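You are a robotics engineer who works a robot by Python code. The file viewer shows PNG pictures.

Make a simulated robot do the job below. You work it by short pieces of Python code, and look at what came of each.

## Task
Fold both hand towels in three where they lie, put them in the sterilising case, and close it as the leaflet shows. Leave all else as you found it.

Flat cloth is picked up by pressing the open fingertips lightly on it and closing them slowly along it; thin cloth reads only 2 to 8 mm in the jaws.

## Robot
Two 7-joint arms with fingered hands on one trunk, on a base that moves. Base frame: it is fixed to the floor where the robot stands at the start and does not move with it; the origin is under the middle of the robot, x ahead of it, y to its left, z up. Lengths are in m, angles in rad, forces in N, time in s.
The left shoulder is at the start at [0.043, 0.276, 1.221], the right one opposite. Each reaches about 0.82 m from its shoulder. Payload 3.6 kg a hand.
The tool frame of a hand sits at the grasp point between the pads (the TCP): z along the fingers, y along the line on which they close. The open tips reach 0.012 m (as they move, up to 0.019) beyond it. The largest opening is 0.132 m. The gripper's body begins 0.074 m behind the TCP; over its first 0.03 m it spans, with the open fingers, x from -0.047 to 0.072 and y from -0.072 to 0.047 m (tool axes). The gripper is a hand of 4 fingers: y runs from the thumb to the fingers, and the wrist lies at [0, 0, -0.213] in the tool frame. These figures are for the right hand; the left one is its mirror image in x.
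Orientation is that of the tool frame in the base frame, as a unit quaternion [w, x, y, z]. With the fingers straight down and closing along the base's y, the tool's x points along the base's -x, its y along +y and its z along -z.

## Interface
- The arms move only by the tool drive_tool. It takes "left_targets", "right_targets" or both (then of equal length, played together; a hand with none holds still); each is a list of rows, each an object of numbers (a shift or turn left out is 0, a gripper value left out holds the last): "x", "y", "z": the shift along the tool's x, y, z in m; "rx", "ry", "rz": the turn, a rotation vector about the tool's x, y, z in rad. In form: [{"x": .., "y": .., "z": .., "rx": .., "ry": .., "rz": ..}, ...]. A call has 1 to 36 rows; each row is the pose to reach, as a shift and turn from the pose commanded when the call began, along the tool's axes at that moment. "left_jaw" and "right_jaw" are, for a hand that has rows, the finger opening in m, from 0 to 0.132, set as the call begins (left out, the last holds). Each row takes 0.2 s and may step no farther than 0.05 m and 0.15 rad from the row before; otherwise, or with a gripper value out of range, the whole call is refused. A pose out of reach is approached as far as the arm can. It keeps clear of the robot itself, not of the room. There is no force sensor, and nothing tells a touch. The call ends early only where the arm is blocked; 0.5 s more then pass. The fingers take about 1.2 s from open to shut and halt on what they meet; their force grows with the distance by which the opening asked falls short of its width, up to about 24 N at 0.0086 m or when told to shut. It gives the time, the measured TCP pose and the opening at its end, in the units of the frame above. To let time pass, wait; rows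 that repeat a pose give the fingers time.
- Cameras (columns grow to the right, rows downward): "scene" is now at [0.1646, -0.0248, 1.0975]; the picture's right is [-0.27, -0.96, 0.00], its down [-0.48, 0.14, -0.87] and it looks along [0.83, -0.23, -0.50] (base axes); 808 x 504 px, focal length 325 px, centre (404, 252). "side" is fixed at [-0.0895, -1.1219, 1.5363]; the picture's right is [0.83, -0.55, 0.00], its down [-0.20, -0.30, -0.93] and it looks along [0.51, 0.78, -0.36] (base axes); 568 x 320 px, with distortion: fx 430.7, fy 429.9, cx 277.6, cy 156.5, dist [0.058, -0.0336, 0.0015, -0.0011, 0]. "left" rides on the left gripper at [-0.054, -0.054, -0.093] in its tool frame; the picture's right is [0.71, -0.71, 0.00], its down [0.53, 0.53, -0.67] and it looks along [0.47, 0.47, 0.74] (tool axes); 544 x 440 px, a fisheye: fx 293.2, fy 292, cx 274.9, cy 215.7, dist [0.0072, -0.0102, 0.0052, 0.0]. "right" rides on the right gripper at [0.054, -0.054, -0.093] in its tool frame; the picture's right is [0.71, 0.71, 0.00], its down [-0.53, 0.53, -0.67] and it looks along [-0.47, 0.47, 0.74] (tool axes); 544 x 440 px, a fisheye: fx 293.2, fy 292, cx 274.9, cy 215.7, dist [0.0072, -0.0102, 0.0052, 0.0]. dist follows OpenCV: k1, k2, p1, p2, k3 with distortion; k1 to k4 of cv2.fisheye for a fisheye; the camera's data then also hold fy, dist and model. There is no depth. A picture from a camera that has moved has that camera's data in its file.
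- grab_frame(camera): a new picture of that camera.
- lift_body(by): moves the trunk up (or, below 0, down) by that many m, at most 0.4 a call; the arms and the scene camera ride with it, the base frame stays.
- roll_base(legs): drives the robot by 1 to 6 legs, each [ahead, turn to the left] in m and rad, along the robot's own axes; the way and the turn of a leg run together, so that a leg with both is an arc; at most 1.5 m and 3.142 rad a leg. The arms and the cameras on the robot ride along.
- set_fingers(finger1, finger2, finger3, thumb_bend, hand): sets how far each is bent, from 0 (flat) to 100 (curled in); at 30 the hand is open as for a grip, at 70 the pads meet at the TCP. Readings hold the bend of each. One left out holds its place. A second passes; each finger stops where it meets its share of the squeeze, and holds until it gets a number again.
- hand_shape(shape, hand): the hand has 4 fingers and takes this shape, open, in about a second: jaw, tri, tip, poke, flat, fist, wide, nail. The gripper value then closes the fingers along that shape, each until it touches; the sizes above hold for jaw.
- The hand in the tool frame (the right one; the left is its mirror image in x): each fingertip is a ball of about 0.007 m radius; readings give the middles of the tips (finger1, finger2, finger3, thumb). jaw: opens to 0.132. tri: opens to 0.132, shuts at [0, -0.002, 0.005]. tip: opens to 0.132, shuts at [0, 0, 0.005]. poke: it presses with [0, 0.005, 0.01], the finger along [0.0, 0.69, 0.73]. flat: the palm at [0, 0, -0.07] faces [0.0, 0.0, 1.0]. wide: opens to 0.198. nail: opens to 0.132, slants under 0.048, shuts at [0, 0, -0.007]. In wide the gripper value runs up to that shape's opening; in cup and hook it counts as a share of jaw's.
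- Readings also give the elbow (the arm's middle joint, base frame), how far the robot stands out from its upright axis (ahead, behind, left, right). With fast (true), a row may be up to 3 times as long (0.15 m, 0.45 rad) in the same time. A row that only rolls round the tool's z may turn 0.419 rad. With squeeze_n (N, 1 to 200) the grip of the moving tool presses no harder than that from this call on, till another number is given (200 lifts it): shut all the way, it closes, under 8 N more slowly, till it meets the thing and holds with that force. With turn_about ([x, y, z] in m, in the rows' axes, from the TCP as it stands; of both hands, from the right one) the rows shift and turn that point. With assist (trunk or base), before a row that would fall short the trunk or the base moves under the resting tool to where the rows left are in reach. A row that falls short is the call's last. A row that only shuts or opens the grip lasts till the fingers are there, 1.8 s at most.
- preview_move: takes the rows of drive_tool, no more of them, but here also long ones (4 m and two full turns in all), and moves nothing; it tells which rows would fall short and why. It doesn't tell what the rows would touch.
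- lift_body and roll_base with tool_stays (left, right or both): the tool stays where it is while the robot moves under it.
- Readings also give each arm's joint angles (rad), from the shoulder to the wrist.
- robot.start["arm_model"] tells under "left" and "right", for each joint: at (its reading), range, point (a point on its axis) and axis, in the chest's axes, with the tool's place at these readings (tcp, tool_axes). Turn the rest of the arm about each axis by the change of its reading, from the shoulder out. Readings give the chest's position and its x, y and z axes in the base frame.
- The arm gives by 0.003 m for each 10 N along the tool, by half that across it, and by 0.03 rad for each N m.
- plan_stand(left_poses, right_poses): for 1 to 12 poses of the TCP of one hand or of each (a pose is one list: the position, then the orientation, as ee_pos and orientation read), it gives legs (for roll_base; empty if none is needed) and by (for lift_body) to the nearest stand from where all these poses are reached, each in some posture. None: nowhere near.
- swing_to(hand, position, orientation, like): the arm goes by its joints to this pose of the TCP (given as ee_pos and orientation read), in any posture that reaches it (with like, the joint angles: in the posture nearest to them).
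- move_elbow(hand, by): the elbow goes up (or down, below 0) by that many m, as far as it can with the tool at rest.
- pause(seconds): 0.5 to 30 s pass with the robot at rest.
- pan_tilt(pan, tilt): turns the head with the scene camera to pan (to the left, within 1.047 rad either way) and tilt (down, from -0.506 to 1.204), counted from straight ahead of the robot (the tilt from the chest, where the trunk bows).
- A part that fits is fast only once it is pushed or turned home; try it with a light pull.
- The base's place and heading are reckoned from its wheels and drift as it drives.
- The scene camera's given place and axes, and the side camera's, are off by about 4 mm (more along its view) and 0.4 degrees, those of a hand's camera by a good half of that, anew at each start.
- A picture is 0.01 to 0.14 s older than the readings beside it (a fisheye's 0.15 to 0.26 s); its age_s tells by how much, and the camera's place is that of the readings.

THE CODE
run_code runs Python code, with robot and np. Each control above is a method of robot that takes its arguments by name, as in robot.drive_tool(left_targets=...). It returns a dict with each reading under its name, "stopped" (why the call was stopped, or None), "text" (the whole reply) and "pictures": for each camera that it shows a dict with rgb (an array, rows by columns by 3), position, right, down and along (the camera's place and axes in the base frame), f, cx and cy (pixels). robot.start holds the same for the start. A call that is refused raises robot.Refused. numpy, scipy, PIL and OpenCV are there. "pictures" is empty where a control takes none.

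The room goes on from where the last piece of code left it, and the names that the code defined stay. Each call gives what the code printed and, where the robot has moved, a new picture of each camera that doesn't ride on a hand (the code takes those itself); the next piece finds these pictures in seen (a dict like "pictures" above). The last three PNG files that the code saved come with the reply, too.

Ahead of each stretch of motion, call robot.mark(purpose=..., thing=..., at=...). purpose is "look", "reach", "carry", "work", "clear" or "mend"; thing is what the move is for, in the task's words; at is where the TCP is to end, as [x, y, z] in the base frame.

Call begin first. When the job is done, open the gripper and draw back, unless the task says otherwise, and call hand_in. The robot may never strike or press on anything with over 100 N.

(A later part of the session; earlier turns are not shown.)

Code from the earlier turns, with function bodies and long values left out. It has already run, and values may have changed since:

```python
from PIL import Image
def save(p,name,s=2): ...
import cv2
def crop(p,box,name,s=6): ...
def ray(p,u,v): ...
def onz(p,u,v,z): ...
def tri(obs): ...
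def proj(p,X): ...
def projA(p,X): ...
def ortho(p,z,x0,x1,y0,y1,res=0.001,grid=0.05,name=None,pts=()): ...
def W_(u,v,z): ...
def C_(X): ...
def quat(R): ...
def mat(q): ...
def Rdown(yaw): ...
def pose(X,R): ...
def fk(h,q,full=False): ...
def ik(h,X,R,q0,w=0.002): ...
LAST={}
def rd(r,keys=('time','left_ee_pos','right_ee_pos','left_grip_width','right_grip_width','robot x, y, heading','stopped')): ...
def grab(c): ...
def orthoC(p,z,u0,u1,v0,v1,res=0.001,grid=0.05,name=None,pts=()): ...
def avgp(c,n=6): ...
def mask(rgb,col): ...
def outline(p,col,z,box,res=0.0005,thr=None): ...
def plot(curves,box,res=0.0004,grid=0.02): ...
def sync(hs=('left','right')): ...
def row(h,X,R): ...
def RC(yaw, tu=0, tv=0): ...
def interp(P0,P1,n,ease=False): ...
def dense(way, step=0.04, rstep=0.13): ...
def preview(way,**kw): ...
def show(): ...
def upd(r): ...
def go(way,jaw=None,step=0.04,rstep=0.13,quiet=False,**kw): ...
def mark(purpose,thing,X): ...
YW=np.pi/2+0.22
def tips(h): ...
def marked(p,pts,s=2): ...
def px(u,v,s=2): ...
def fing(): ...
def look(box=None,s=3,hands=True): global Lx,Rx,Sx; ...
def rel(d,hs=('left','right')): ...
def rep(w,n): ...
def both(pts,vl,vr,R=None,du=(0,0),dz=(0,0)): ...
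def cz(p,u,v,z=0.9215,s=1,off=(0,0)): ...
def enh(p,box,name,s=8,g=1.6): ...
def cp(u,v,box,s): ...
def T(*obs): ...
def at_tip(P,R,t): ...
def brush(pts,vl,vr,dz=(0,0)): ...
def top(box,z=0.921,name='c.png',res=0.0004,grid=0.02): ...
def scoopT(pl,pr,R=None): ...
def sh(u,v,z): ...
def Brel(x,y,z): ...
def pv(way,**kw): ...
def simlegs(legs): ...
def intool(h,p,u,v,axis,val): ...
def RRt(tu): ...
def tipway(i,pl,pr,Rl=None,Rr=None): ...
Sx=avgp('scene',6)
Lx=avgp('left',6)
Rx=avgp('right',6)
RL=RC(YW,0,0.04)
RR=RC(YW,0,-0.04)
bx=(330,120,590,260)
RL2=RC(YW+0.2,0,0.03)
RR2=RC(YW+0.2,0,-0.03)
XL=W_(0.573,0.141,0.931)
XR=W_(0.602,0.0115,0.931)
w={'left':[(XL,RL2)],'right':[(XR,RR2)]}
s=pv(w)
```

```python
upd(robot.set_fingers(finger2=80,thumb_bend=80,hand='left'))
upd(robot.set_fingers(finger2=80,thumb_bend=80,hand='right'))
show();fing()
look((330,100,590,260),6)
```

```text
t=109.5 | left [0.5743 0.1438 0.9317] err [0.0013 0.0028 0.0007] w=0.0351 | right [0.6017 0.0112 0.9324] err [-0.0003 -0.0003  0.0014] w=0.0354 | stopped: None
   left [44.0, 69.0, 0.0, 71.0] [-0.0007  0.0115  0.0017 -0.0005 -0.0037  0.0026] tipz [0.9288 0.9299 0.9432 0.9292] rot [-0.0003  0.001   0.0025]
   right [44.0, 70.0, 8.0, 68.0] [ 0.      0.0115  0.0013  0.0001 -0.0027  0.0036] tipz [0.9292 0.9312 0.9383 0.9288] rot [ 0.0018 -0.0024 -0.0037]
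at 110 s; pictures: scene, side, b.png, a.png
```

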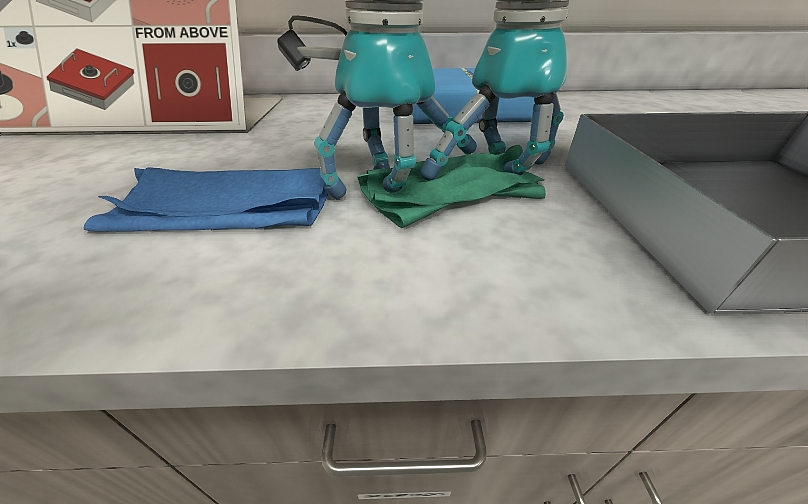

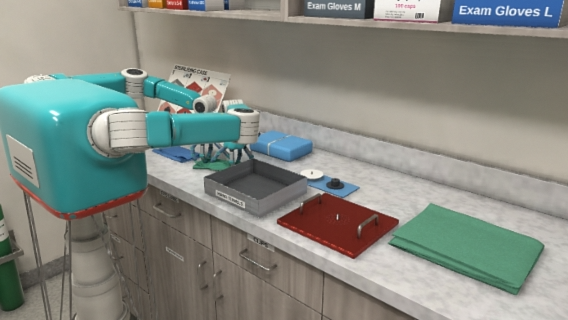

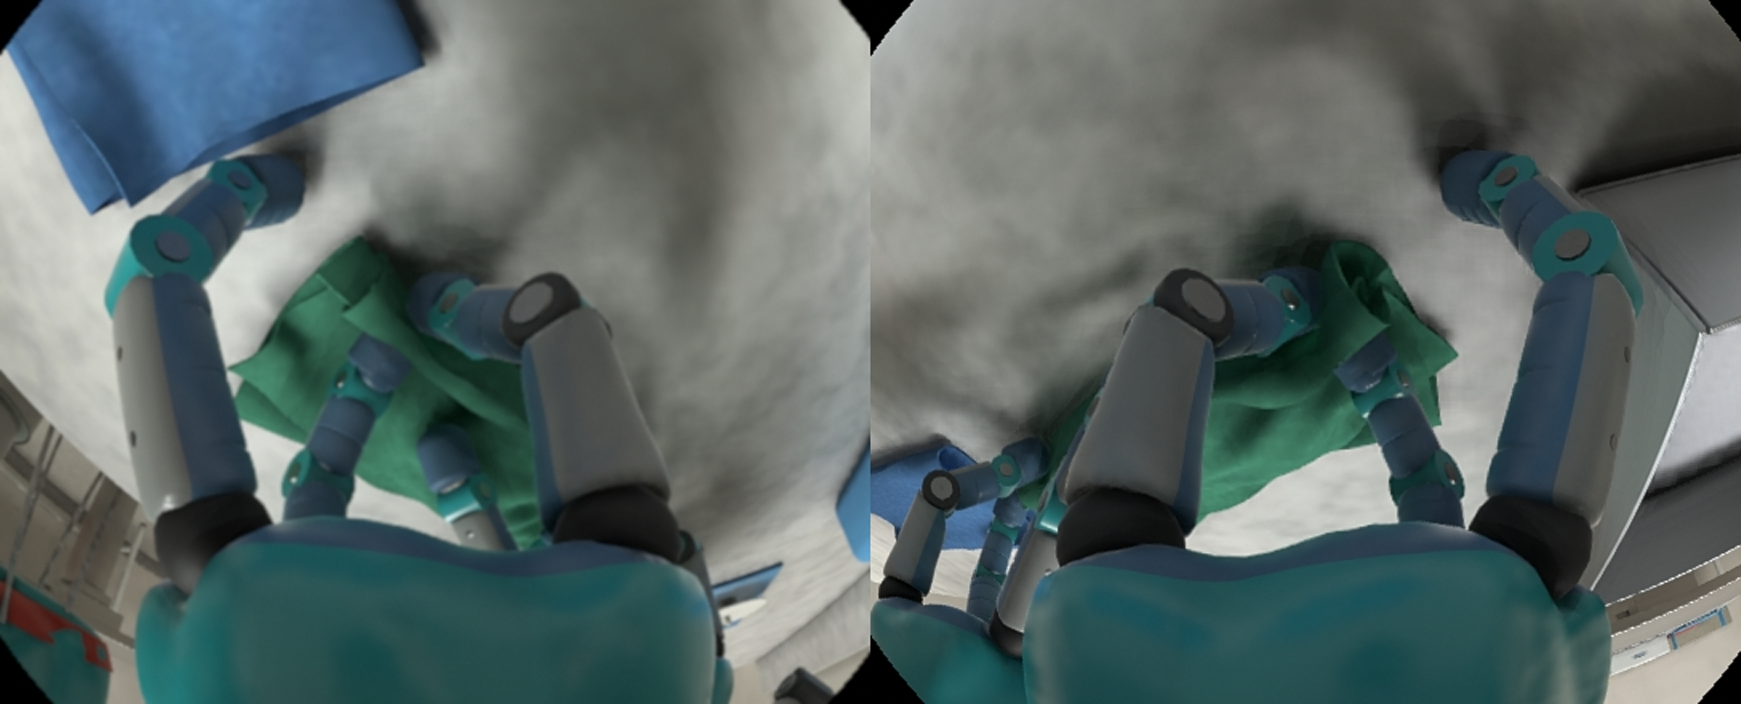

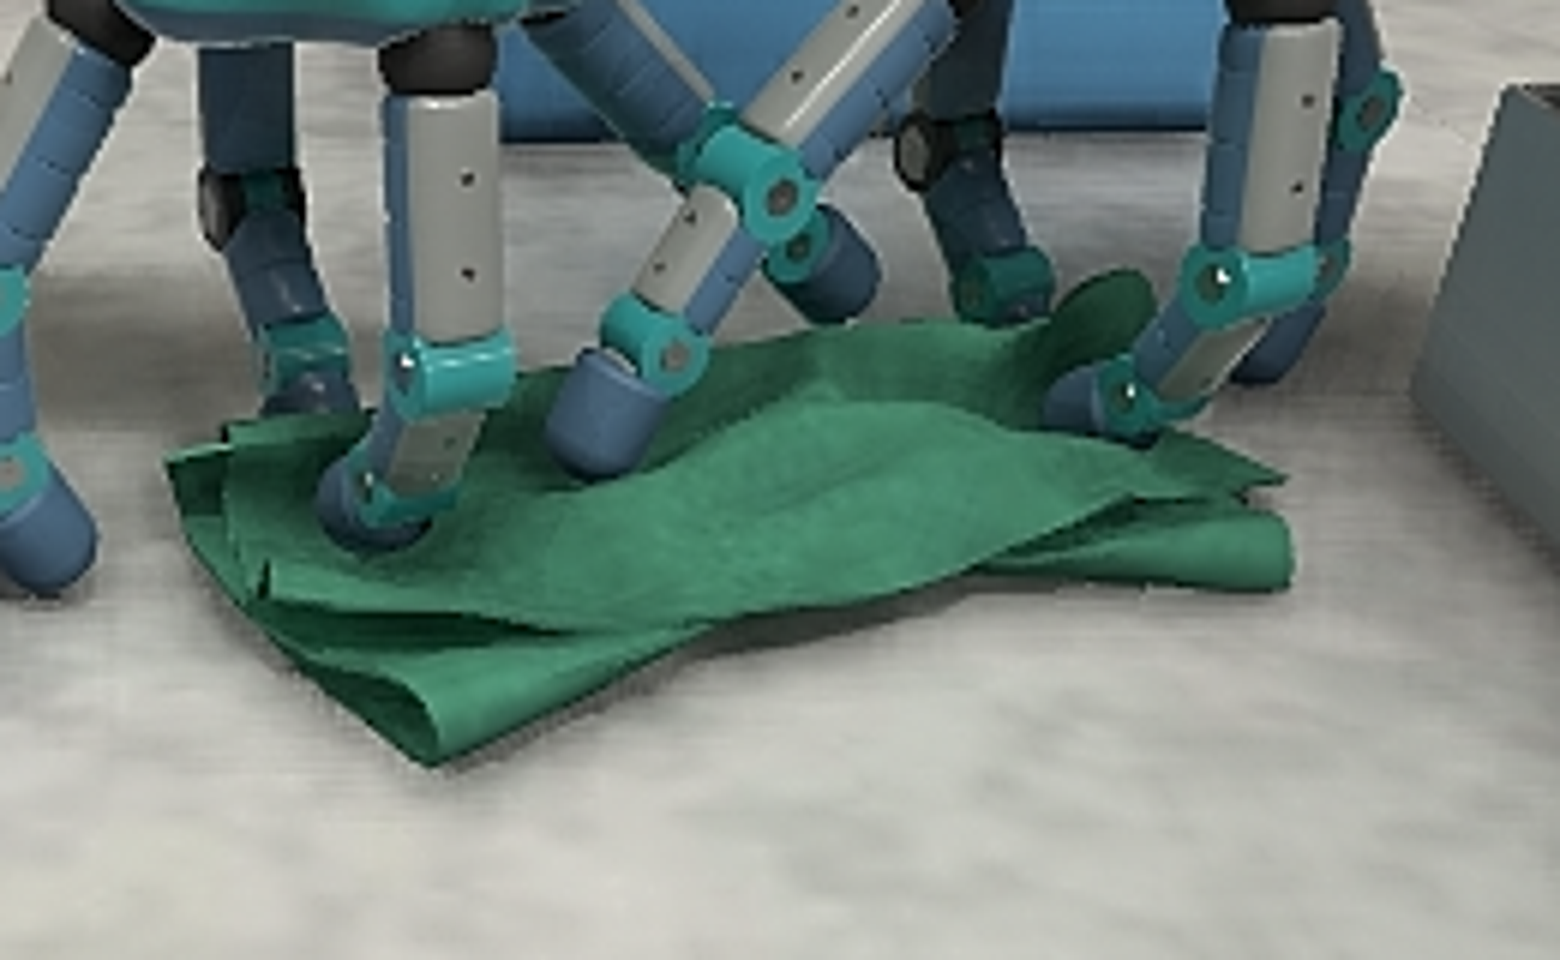

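```python
def pair(u,v,z,ang=0.0,sep=0.135,tu=0.0,tv=0.02,yo=0.22):
    d=np.array([-np.sin(ang),np.cos(ang)])*sep/2
    return {'left':[(W_(u+d[0],v+d[1],z),RC(np.pi/2+yo+ang,tu,tv))],'right':[(W_(u-d[0],v-d[1],z),RC(np.pi/2+yo+ang,tu,-tv))]}
def cat(*ws): return {h:sum([w[h] for w in ws],[]) for h in ws[0]}
w=cat(pair(0.587,0.077,0.942,0.21,0.133),pair(0.582,0.078,0.96,0.19,0.133),pair(0.572,0.08,0.98,0.15,0.134),pair(0.558,0.082,0.998,0.1,0.134))
s=pv(w);print(s)
if 'every row' in s:
    mark('carry','green hand towel',W_(0.56,-0.262,0.96))
    go(w);fing()
    look((300,40,600,260),5)
```

```text
every row is in reach
t=110.8 | left [0.5532 0.1514 0.9978] err [ 0.0019  0.0027 -0.0002] w=0.0351 | right [0.5642 0.0139 0.9987] err [-0.0005 -0.0014  0.0007] w=0.0354 | stopped: None
   left [44.0, 69.0, 0.0, 71.0] [-0.0007  0.0115  0.0017 -0.0005 -0.0037  0.0026] tipz [0.9944 0.996  1.0103 0.9952] rot [-0.0001 -0.0023  0.0086]
   right [44.0, 70.0, 8.0, 68.0] [ 0.      0.0115  0.0013  0.0001 -0.0027  0.0036] tipz [0.9952 0.9974 1.0053 0.9951] rot [ 0.0003 -0.0035 -0.0013]
at 111 s; pictures: scene, side, b.png, a.png
```

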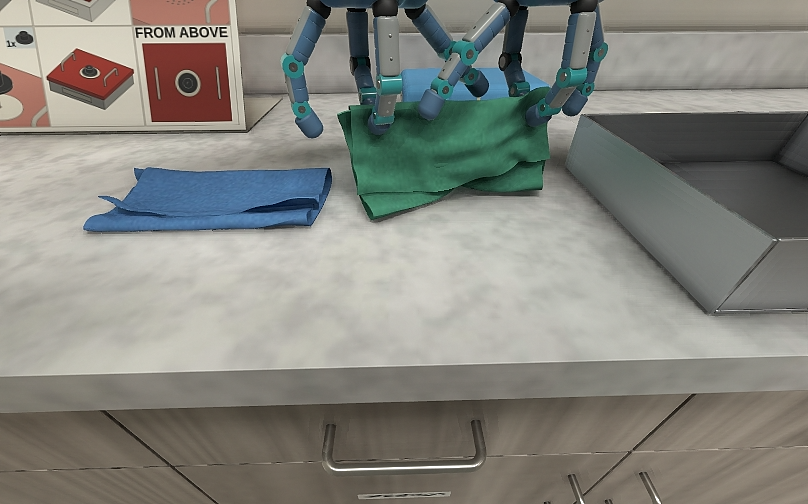

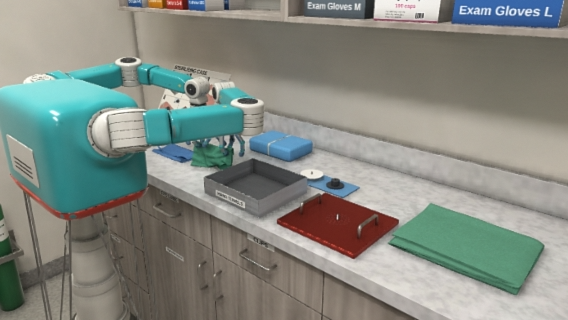

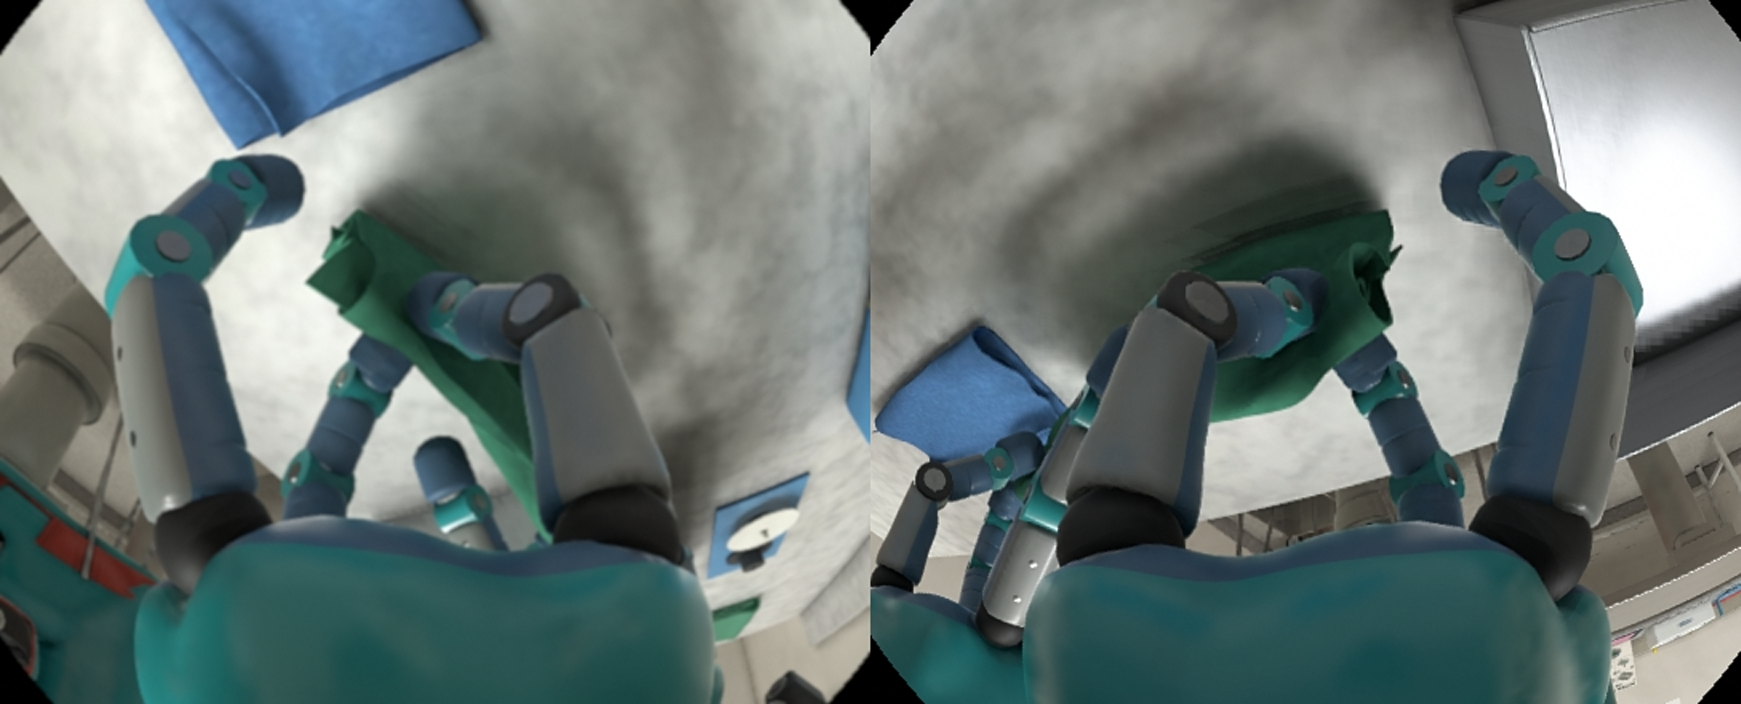

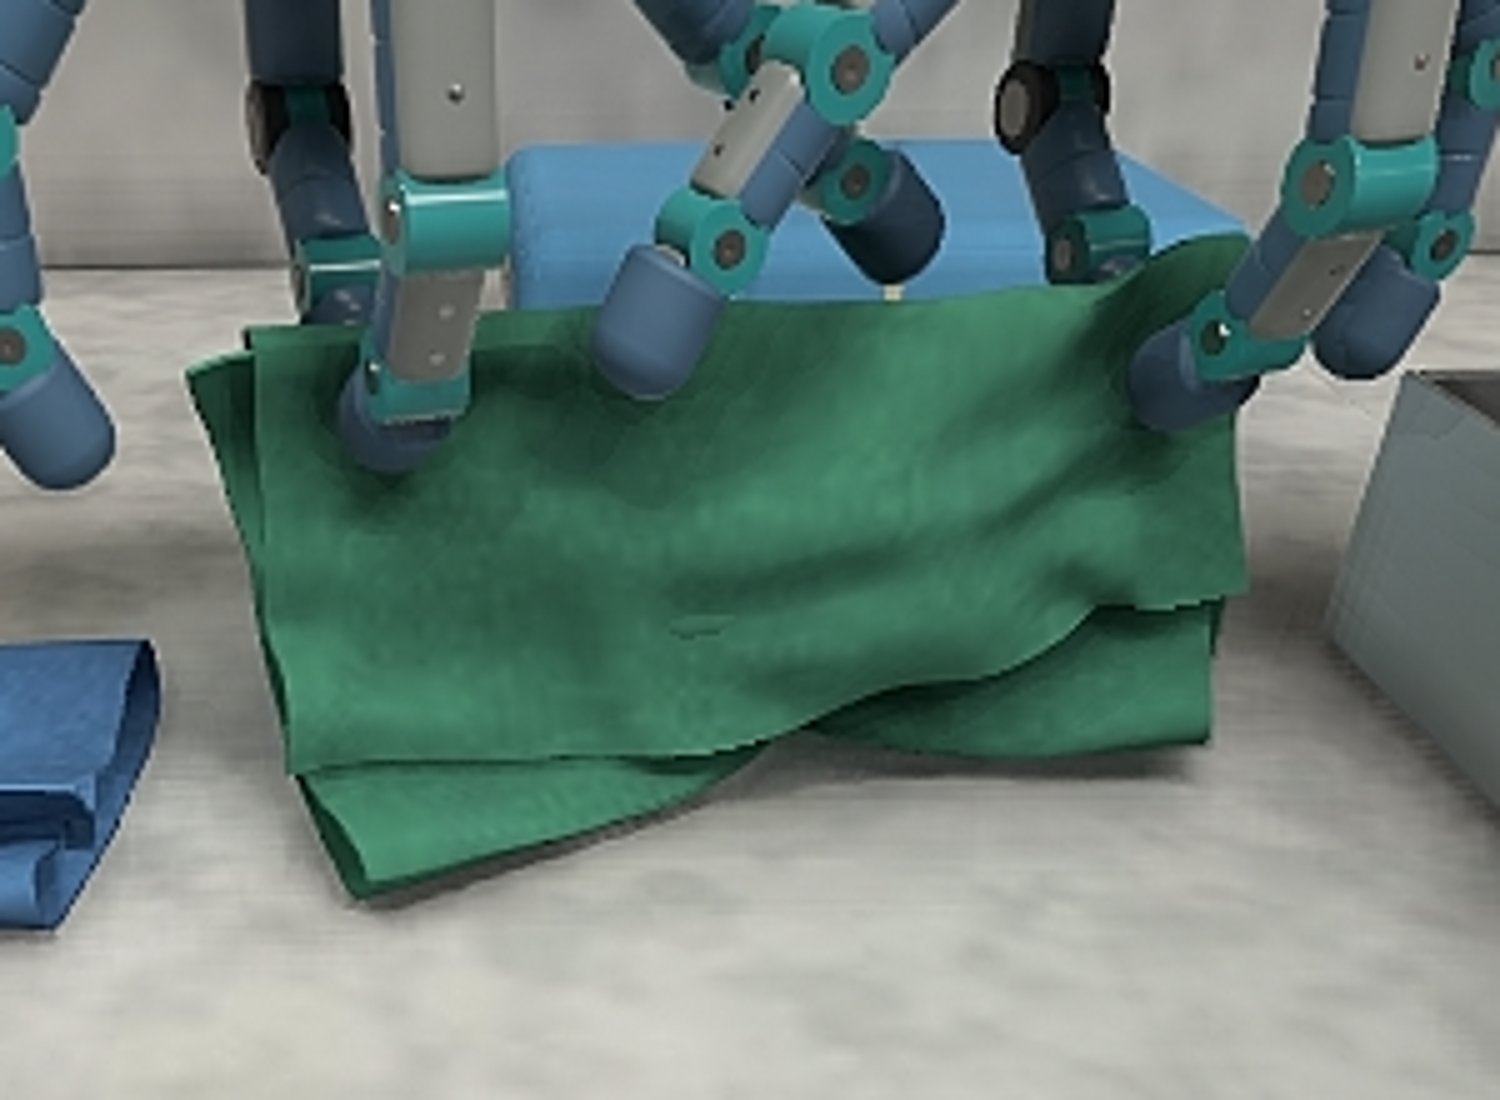

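```python
w=cat(pair(0.545,0.078,1.03,0.05,0.135),pair(0.53,0.07,1.06,0.03,0.136),pair(0.51,0.06,1.085,0.0,0.136))
s=pv(w);print(s)
if 'every row' in s:
    go(w);fing()
    look((280,0,620,220),4)
    SD=grab('side');crop(SD,(160,80,320,200),'c.png',8)
```

```text
every row is in reach
t=112.5 | left [0.5093 0.1313 1.085 ] err [-0.0007  0.0033  0.    ] w=0.0351 | right [ 0.5093 -0.0083  1.0836] err [-0.0007 -0.0003 -0.0014] w=0.0354 | stopped: None
   left [44.0, 69.0, 0.0, 71.0] [-0.0007  0.0115  0.0017 -0.0005 -0.0037  0.0026] tipz [1.0815 1.0832 1.0977 1.0824] rot [-0.0031 -0.0032  0.0091]
   right [44.0, 69.0, 8.0, 68.0] [ 0.      0.0115  0.0013  0.0001 -0.0027  0.0036] tipz [1.08   1.0823 1.0904 1.08  ] rot [ 0.0029 -0.0053  0.002 ]
at 113 s; pictures: scene, side, b.png, a.png, c.png
```

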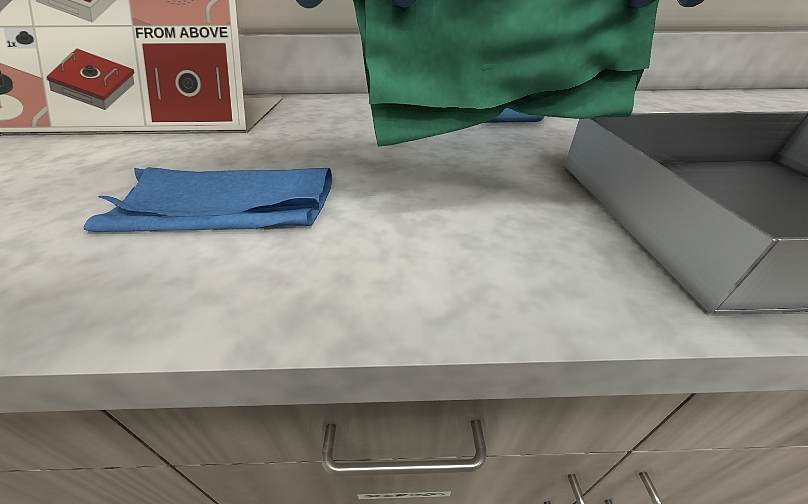

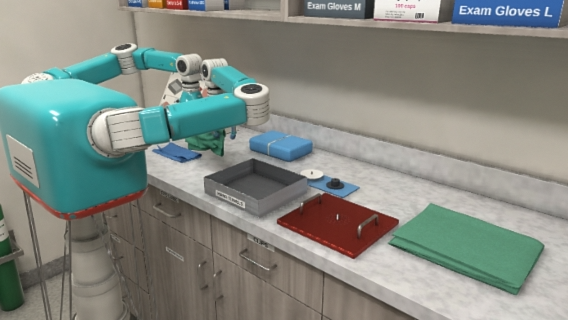

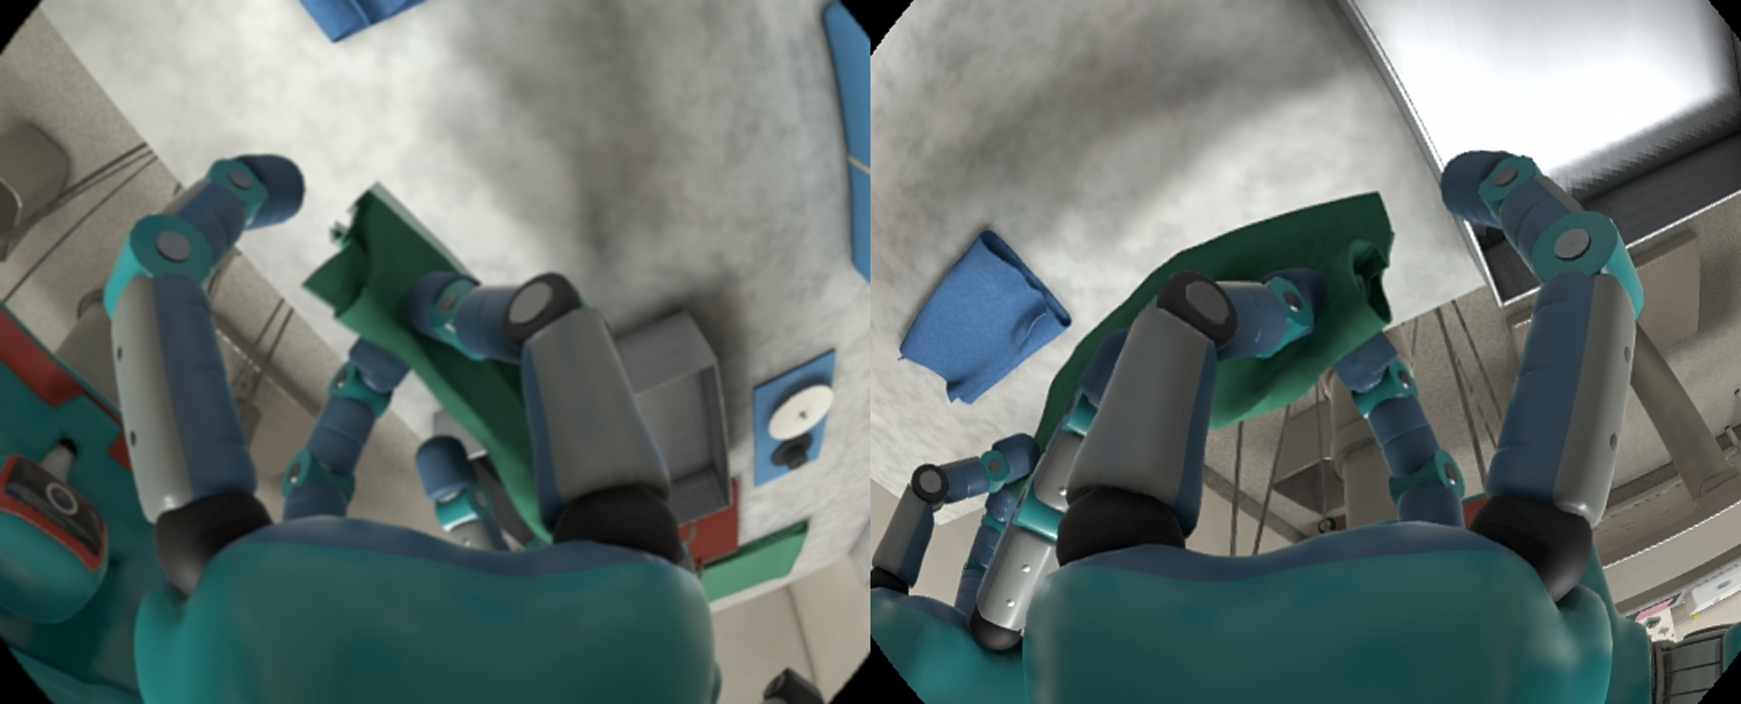

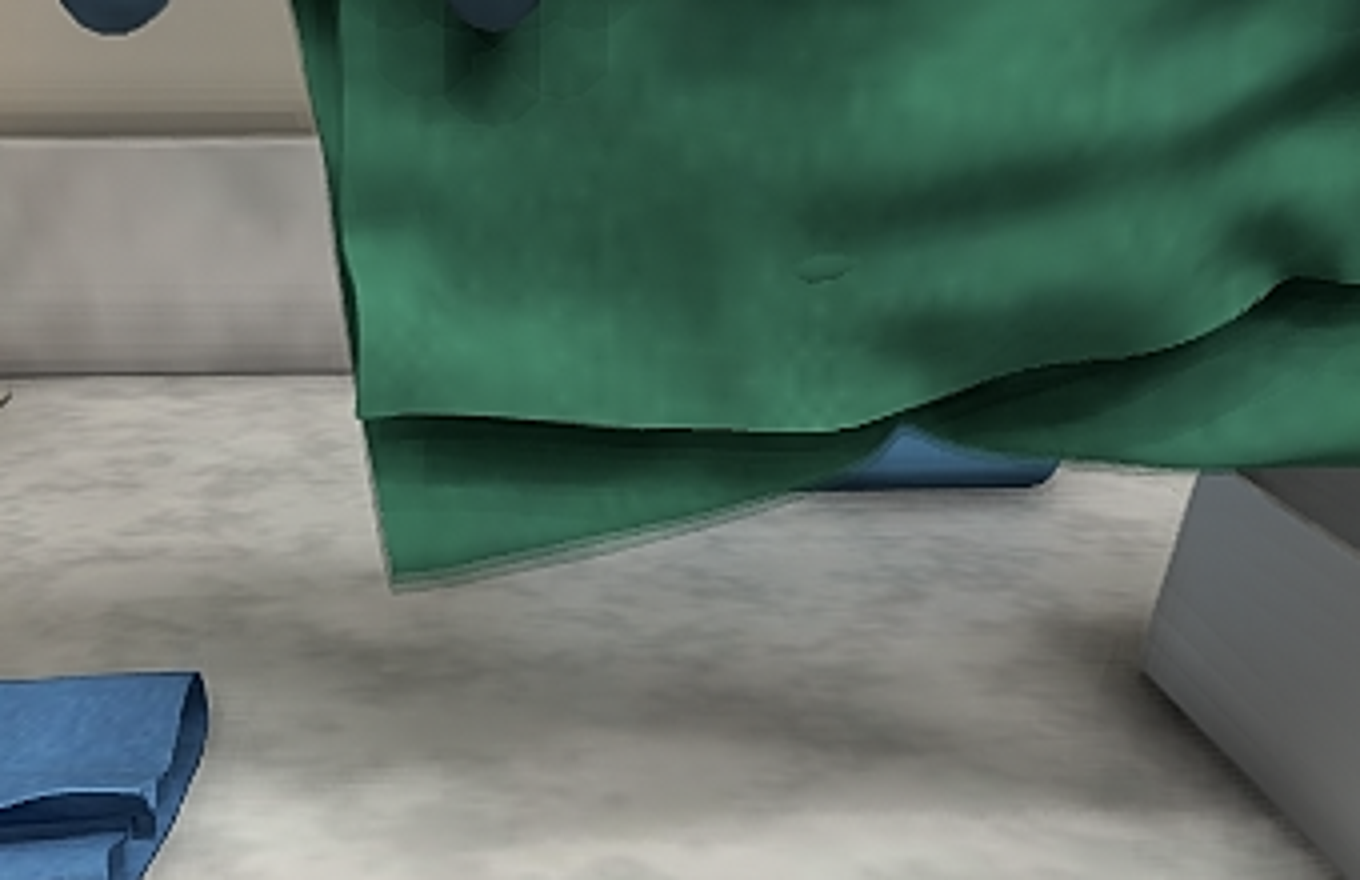

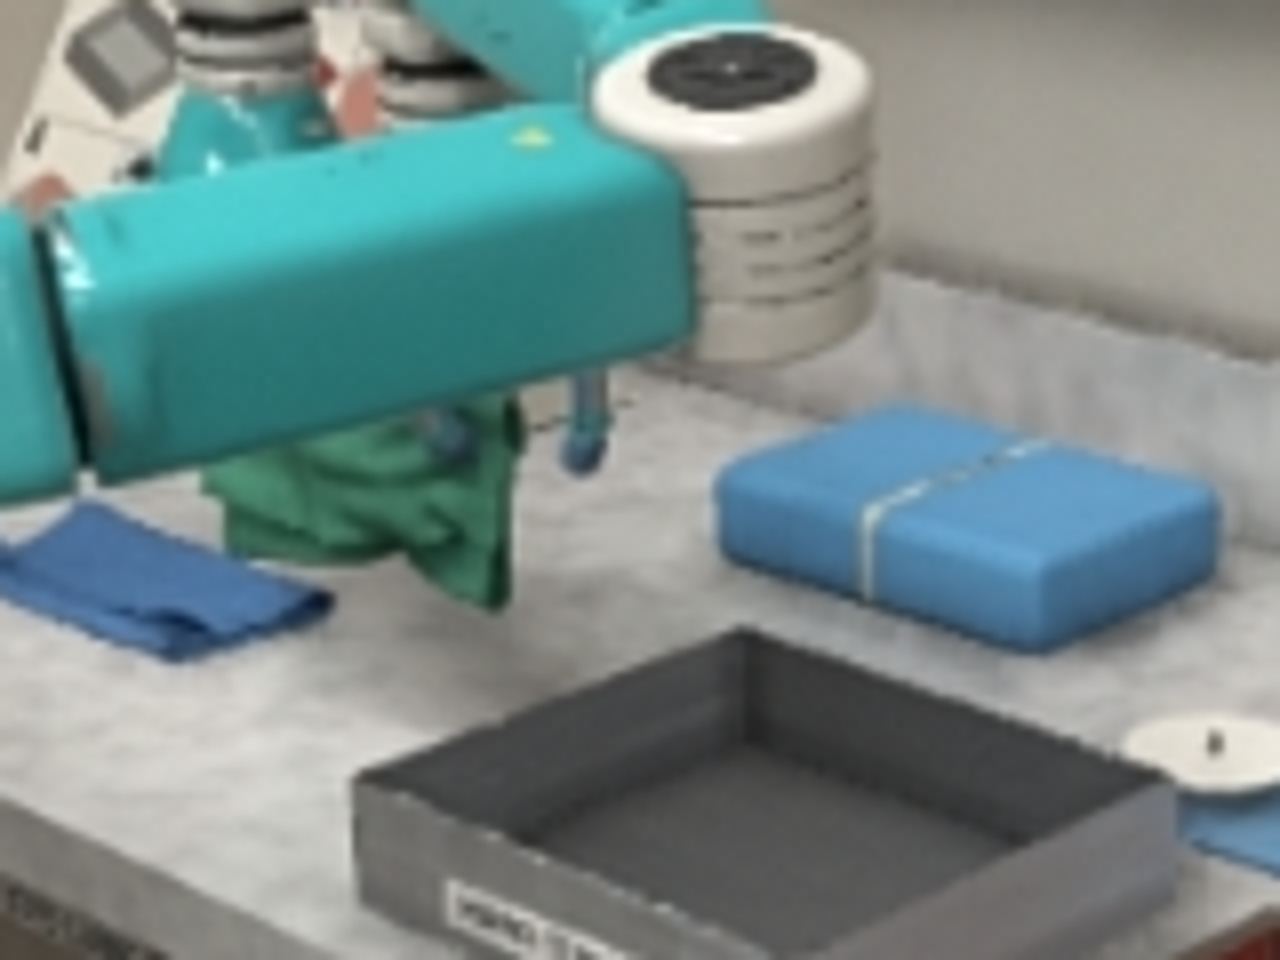

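```python
Sx=grab('scene');Lx=grab('left');Rx=grab('right')
print('L bottom',T((Sx,378,146),(Lx,*px(372,188,1.6))))
print('R bottom',T((Sx,632,116),(Rx,*px(1378-870.4,192,1.6))))
def wdist(pos,a,w):
    out=[]
    for h,sg in (('left',1),('right',-1)):
        X,R=w[h][-1];Wr=C_(X-0.213*R[:,2])[:2]-pos
        x=Wr[0]*np.cos(a)+Wr[1]*np.sin(a);y=-Wr[0]*np.sin(a)+Wr[1]*np.cos(a)
        out+=[round(x,3),round(y,3),round(np.hypot(x-0.038,y-sg*0.276),3)]
    return out
for legs in ([[-0.06,-0.5]],[[-0.07,-0.6]],[[-0.07,-0.7]],[[-0.12,0],[0.0,-0.5],[0.06,0]],[[-0.2,-0.3],[0.17,-0.5]]):
    p,a,mx,mn=simlegs(legs);print(legs,p,round(a,3),round(mx,3),wdist(p,a,pair(0.555,-0.2,0.96,tu=0.25)),wdist(p,a,pair(0.46,-0.2,1.0)))
```

```text
L bottom (array([0.4872, 0.1468, 0.9957]), [0.001, 0.001])
R bottom (array([ 0.4968, -0.0379,  1.0118]), [0.0039, 0.0039])
[[-0.06, -0.5]] [0.0321 0.1618] -0.547 0.366 [np.float64(0.557), np.float64(-0.01), np.float64(0.593), np.float64(0.623), np.float64(-0.118), np.float64(0.606)] [np.float64(0.521), np.float64(-0.032), np.float64(0.573), np.float64(0.587), np.float64(-0.14), np.float64(0.565)]
[[-0.07, -0.6]] [0.0241 0.1679] -0.647 0.367 [np.float64(0.565), np.float64(0.045), np.float64(0.576), np.float64(0.641), np.float64(-0.056), np.float64(0.642)] [np.float64(0.531), np.float64(0.02), np.float64(0.556), np.float64(0.608), np.float64(-0.081), np.float64(0.602)]
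[[-0.07, -0.7]] [0.0257 0.171 ] -0.747 0.373 [np.float64(0.559), np.float64(0.098), np.float64(0.55), np.float64(0.645), np.float64(0.005), np.float64(0.669)] [np.float64(0.528), np.float64(0.069), np.float64(0.532), np.float64(0.614), np.float64(-0.023), np.float64(0.629)]
[[-0.12, 0], [0.0, -0.5], [0.06, 0]] [0.0203 0.1189] -0.547 0.351 [np.float64(0.545), np.float64(0.032), np.float64(0.562), np.float64(0.61), np.float64(-0.076), np.float64(0.606)] [np.float64(0.509), np.float64(0.01), np.float64(0.54), np.float64(0.574), np.float64(-0.098), np.float64(0.565)]
[[-0.2, -0.3], [0.17, -0.5]] [0.0326 0.0889] -0.847 0.367 [np.float64(0.48), np.float64(0.203), np.float64(0.448), np.float64(0.575), np.float64(0.119), np.float64(0.666)] [np.float64(0.452), np.float64(0.171), np.float64(0.427), np.float64(0.547), np.float64(0.087), np.float64(0.625)]
at 113 s; pictures: none, as the robot has not moved
```

```python
print(simlegs([[-0.068,-0.49]]))
mark('carry','green hand towel',W_(0.55,-0.266,0.96))
r=upd(robot.roll_base(legs=[[-0.068,-0.49]]));print(r.get('stopped'))
sync();show();fing();print(simlegs([[0,0]]))
look((100,0,808,330),2)
```

```text
(array([0.0244, 0.1638]), -0.5370000000000006, np.float64(0.35988171193761903), np.float64(-0.30547491439558916))
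None
t=115.8 | left [ 0.3987 -0.0323  1.0849] err [0. 0. 0.] w=0.0351 | right [ 0.3304 -0.1506  1.0838] err [0. 0. 0.] w=0.0354 | stopped: None
   left [44.0, 69.0, 0.0, 71.0] [-0.0007  0.0115  0.0017 -0.0005 -0.0037  0.0026] tipz [1.0815 1.0832 1.0973 1.0823] rot [0. 0. 0.]
   right [44.0, 69.0, 8.0, 68.0] [ 0.      0.0115  0.0013  0.0001 -0.0033  0.003 ] tipz [1.0801 1.0826 1.0907 1.0808] rot [0. 0. 0.]
(array([0.0387, 0.1841]), -0.5469999999999999, np.float64(0.36923877298015245), np.float64(-0.29186288773774755))
at 116 s; pictures: scene, side, b.png, a.png
```

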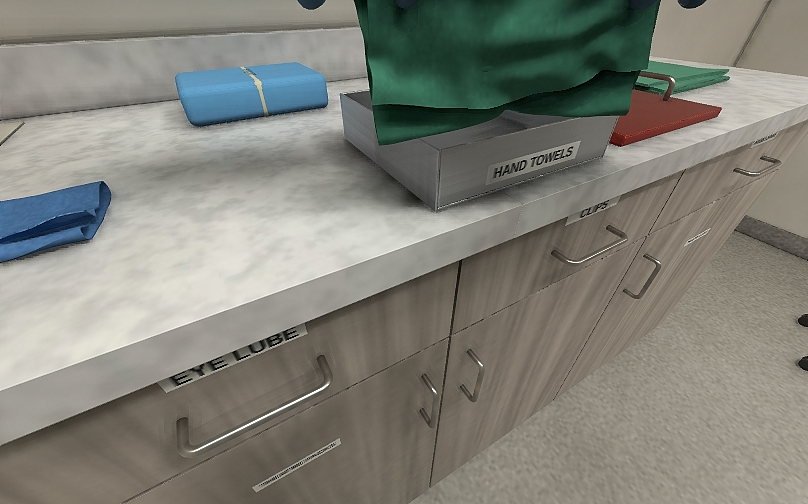

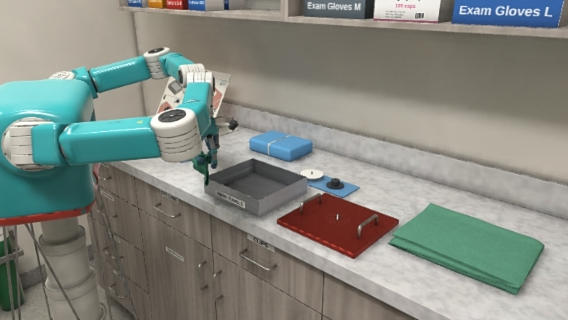

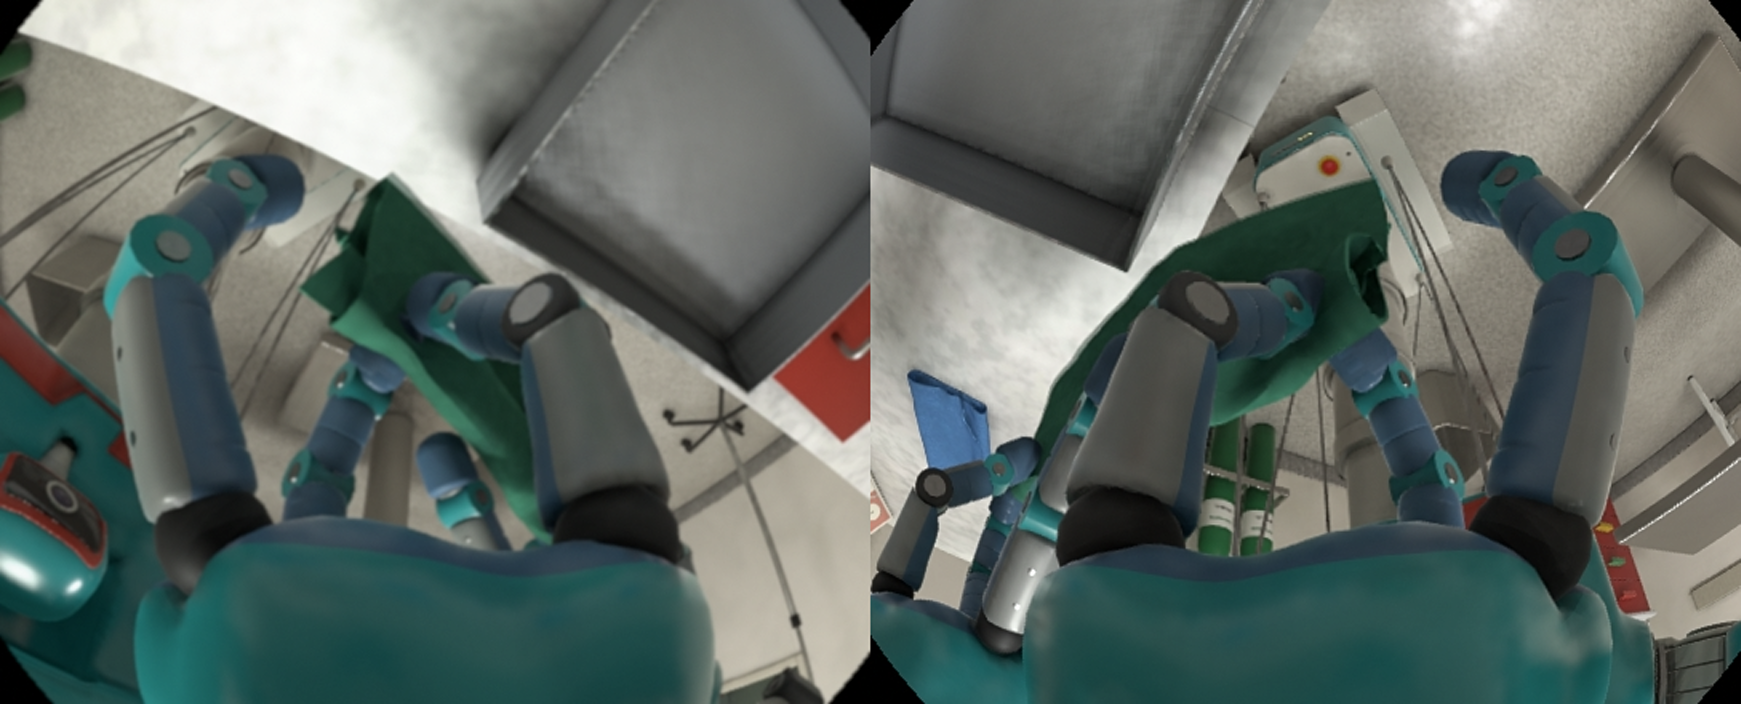

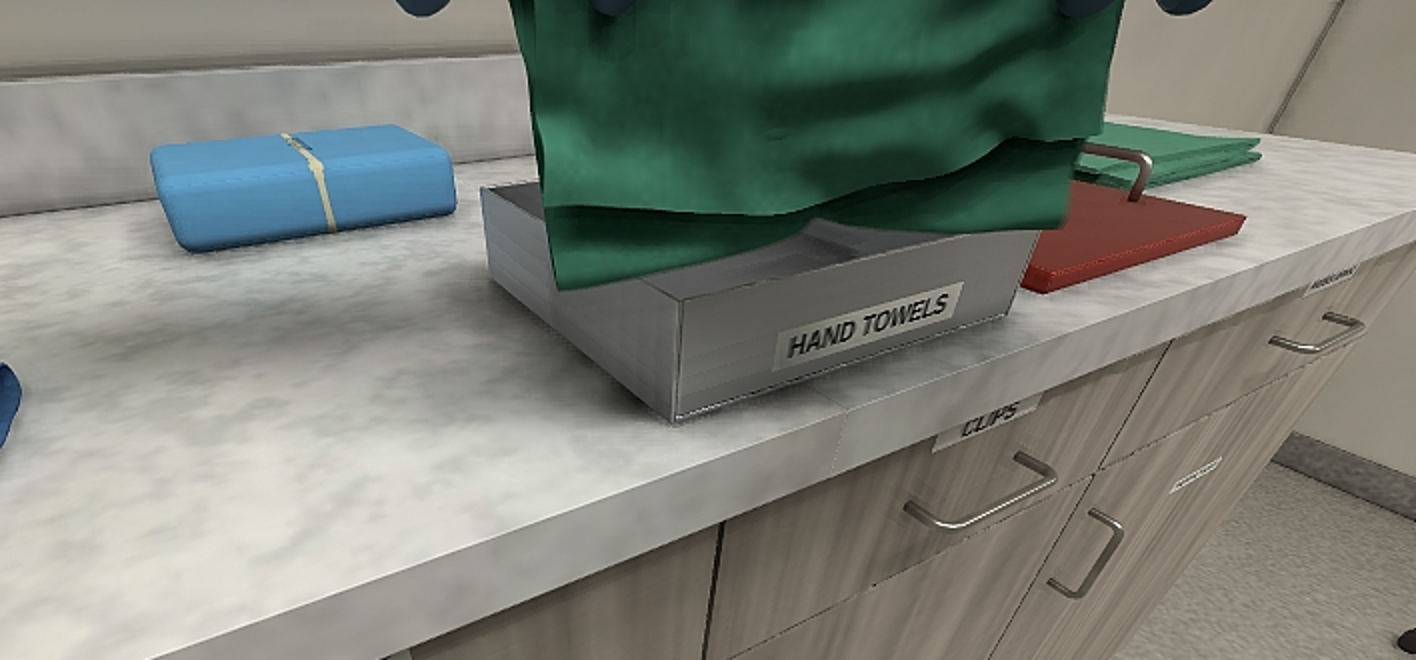

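```python
print(LAST['robot x, y, heading'],LAST['stands out'])
print('NL top',T((Sx,100+680/2,299/2),(Lx,*px(484,222,1.6)),(Rx,*px(1127-870.4,270,1.6))))
print('NR top',cz(Lx,749,391,0.982,1.6))
print('FL top',cz(Sx,200+481,187,0.982,2))
print('NL bot',cz(Sx,200+674,421,0.921,2),'NR bot',cz(Sx,200+1008,315,0.921,2),'FL bot',cz(Sx,200+489,277,0.921,2))
print('edge',cz(Sx,200+150,658,0.92,2),cz(Sx,200+1410,211,0.92,2))
Image.fromarray(np.hstack([orthoC(p,0.982,0.34,0.68,-0.38,0.0,res=0.0006,grid=0.02) for p in (Lx,Rx)])).save('c.png')
p,a,_,_=simlegs([[0,0]])
for u,tu in ((0.46,0),(0.50,0.15),(0.53,0.25),(0.55,0.3),(0.55,0.4)):
    w=pair(u,-0.2,0.96,tu=tu);print(u,tu,np.array(wdist(p,a,w)),pv(cat(pair(0.43,-0.16,1.09,-0.15),pair(0.46,-0.2,1.09),w)))
```

```text
[-0.009, 0.1879, -0.292] [0.518, 0.26, 0.355, 0.461]
NL top (array([ 0.3884, -0.0625,  0.9774]), [0.0035, 0.0058, 0.0046])
NR top [ 0.3853 -0.2907  0.982 ]
FL top [ 0.6003 -0.0628  0.982 ]
NL bot [ 0.3877 -0.0654  0.921 ] NR bot [ 0.3821 -0.3173  0.921 ] FL bot [ 0.6114 -0.0653  0.921 ]
edge [0.3594 0.1551 0.92  ] [ 0.338  -0.8499  0.92  ]
0.46 0 [ 0.527 -0.055  0.59   0.593 -0.163  0.566] every row is in reach
0.5 0.15 [ 0.534 -0.051  0.594  0.599 -0.159  0.574] every row is in reach
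0.53 0.25 [ 0.542 -0.046  0.598  0.607 -0.154  0.582] every row is in reach
0.55 0.3 [ 0.55  -0.041  0.602  0.616 -0.149  0.591] left hand would fall short: row 3 (row 3: the arm would meet the robot's body; short by 0.017 m and 0.035 rad; the last pose is in reach with the trunk moved by -0.05 m; 
0.55 0.4 [ 0.533 -0.051  0.593  0.599 -0.159  0.573] every row is in reach
at 118 s; pictures: scene, side, c.png
```

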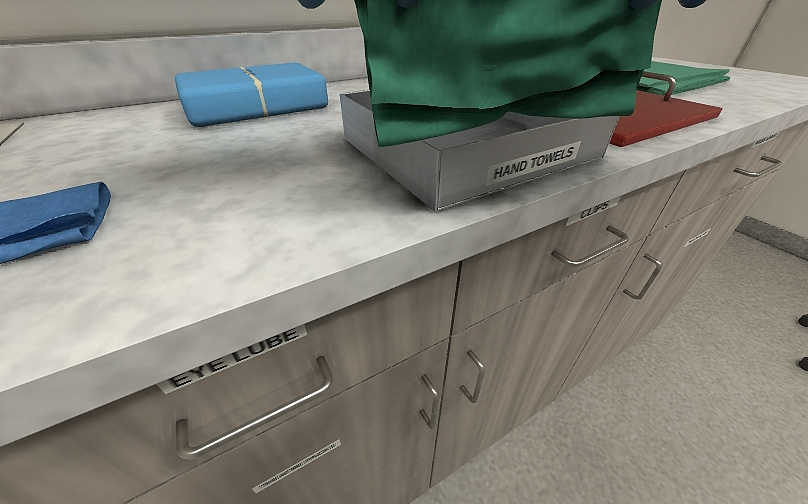

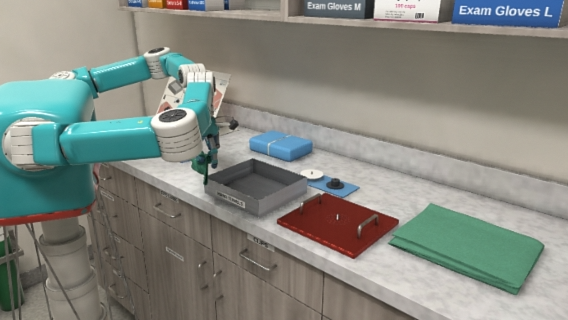

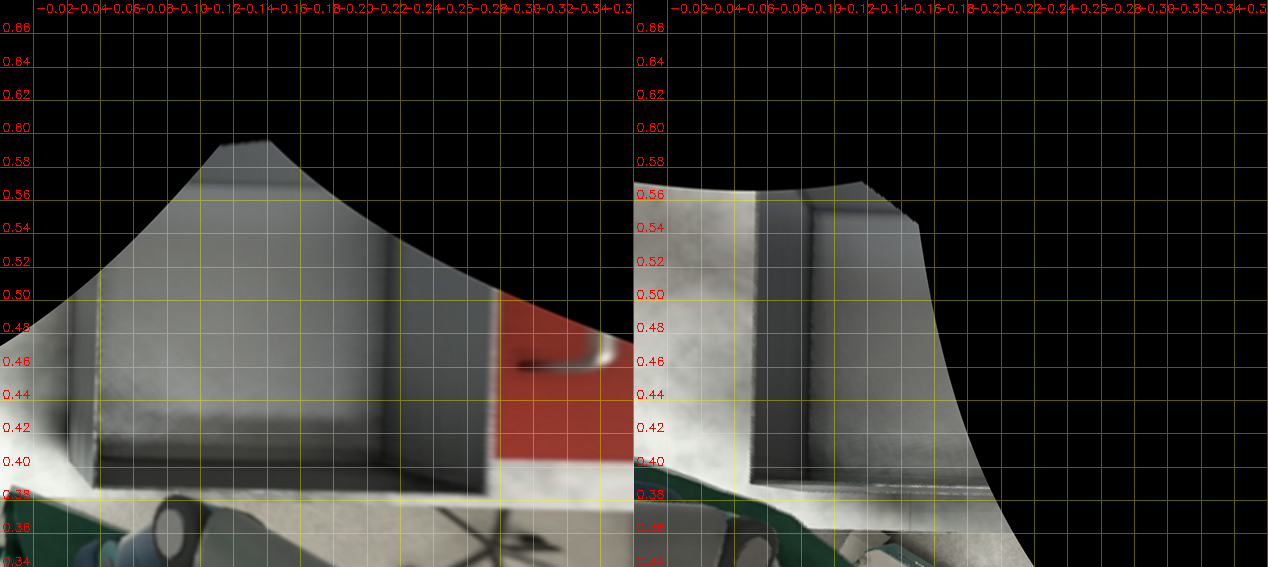

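```python
Sx=avgp('scene',4);Lx=avgp('left',4);Rx=avgp('right',4)
SD=avgp('side',4)
a=np.hstack([cv2.resize(np.clip(Lx['rgb'][80:280,280:544].astype(float)*1.4,0,255).astype(np.uint8),None,fx=3,fy=3,interpolation=cv2.INTER_CUBIC),cv2.resize(np.clip(Rx['rgb'][0:200,0:264].astype(float)*1.4,0,255).astype(np.uint8),None,fx=3,fy=3,interpolation=cv2.INTER_CUBIC)])
Image.fromarray(a).save('a.png')
crop(Sx,(330,80,640,220),'b.png',5)
crop(SD,(195,150,405,270),'c.png',7)
print(C_(Lx['position']),C_(Rx['position']),C_(Sx['position']))
```

```text
[0.4638 0.0052 1.1804] [ 0.3682 -0.2192  1.1781] [0.1759 0.0984 1.0852]
at 118 s; pictures: a.png, b.png, c.png
```

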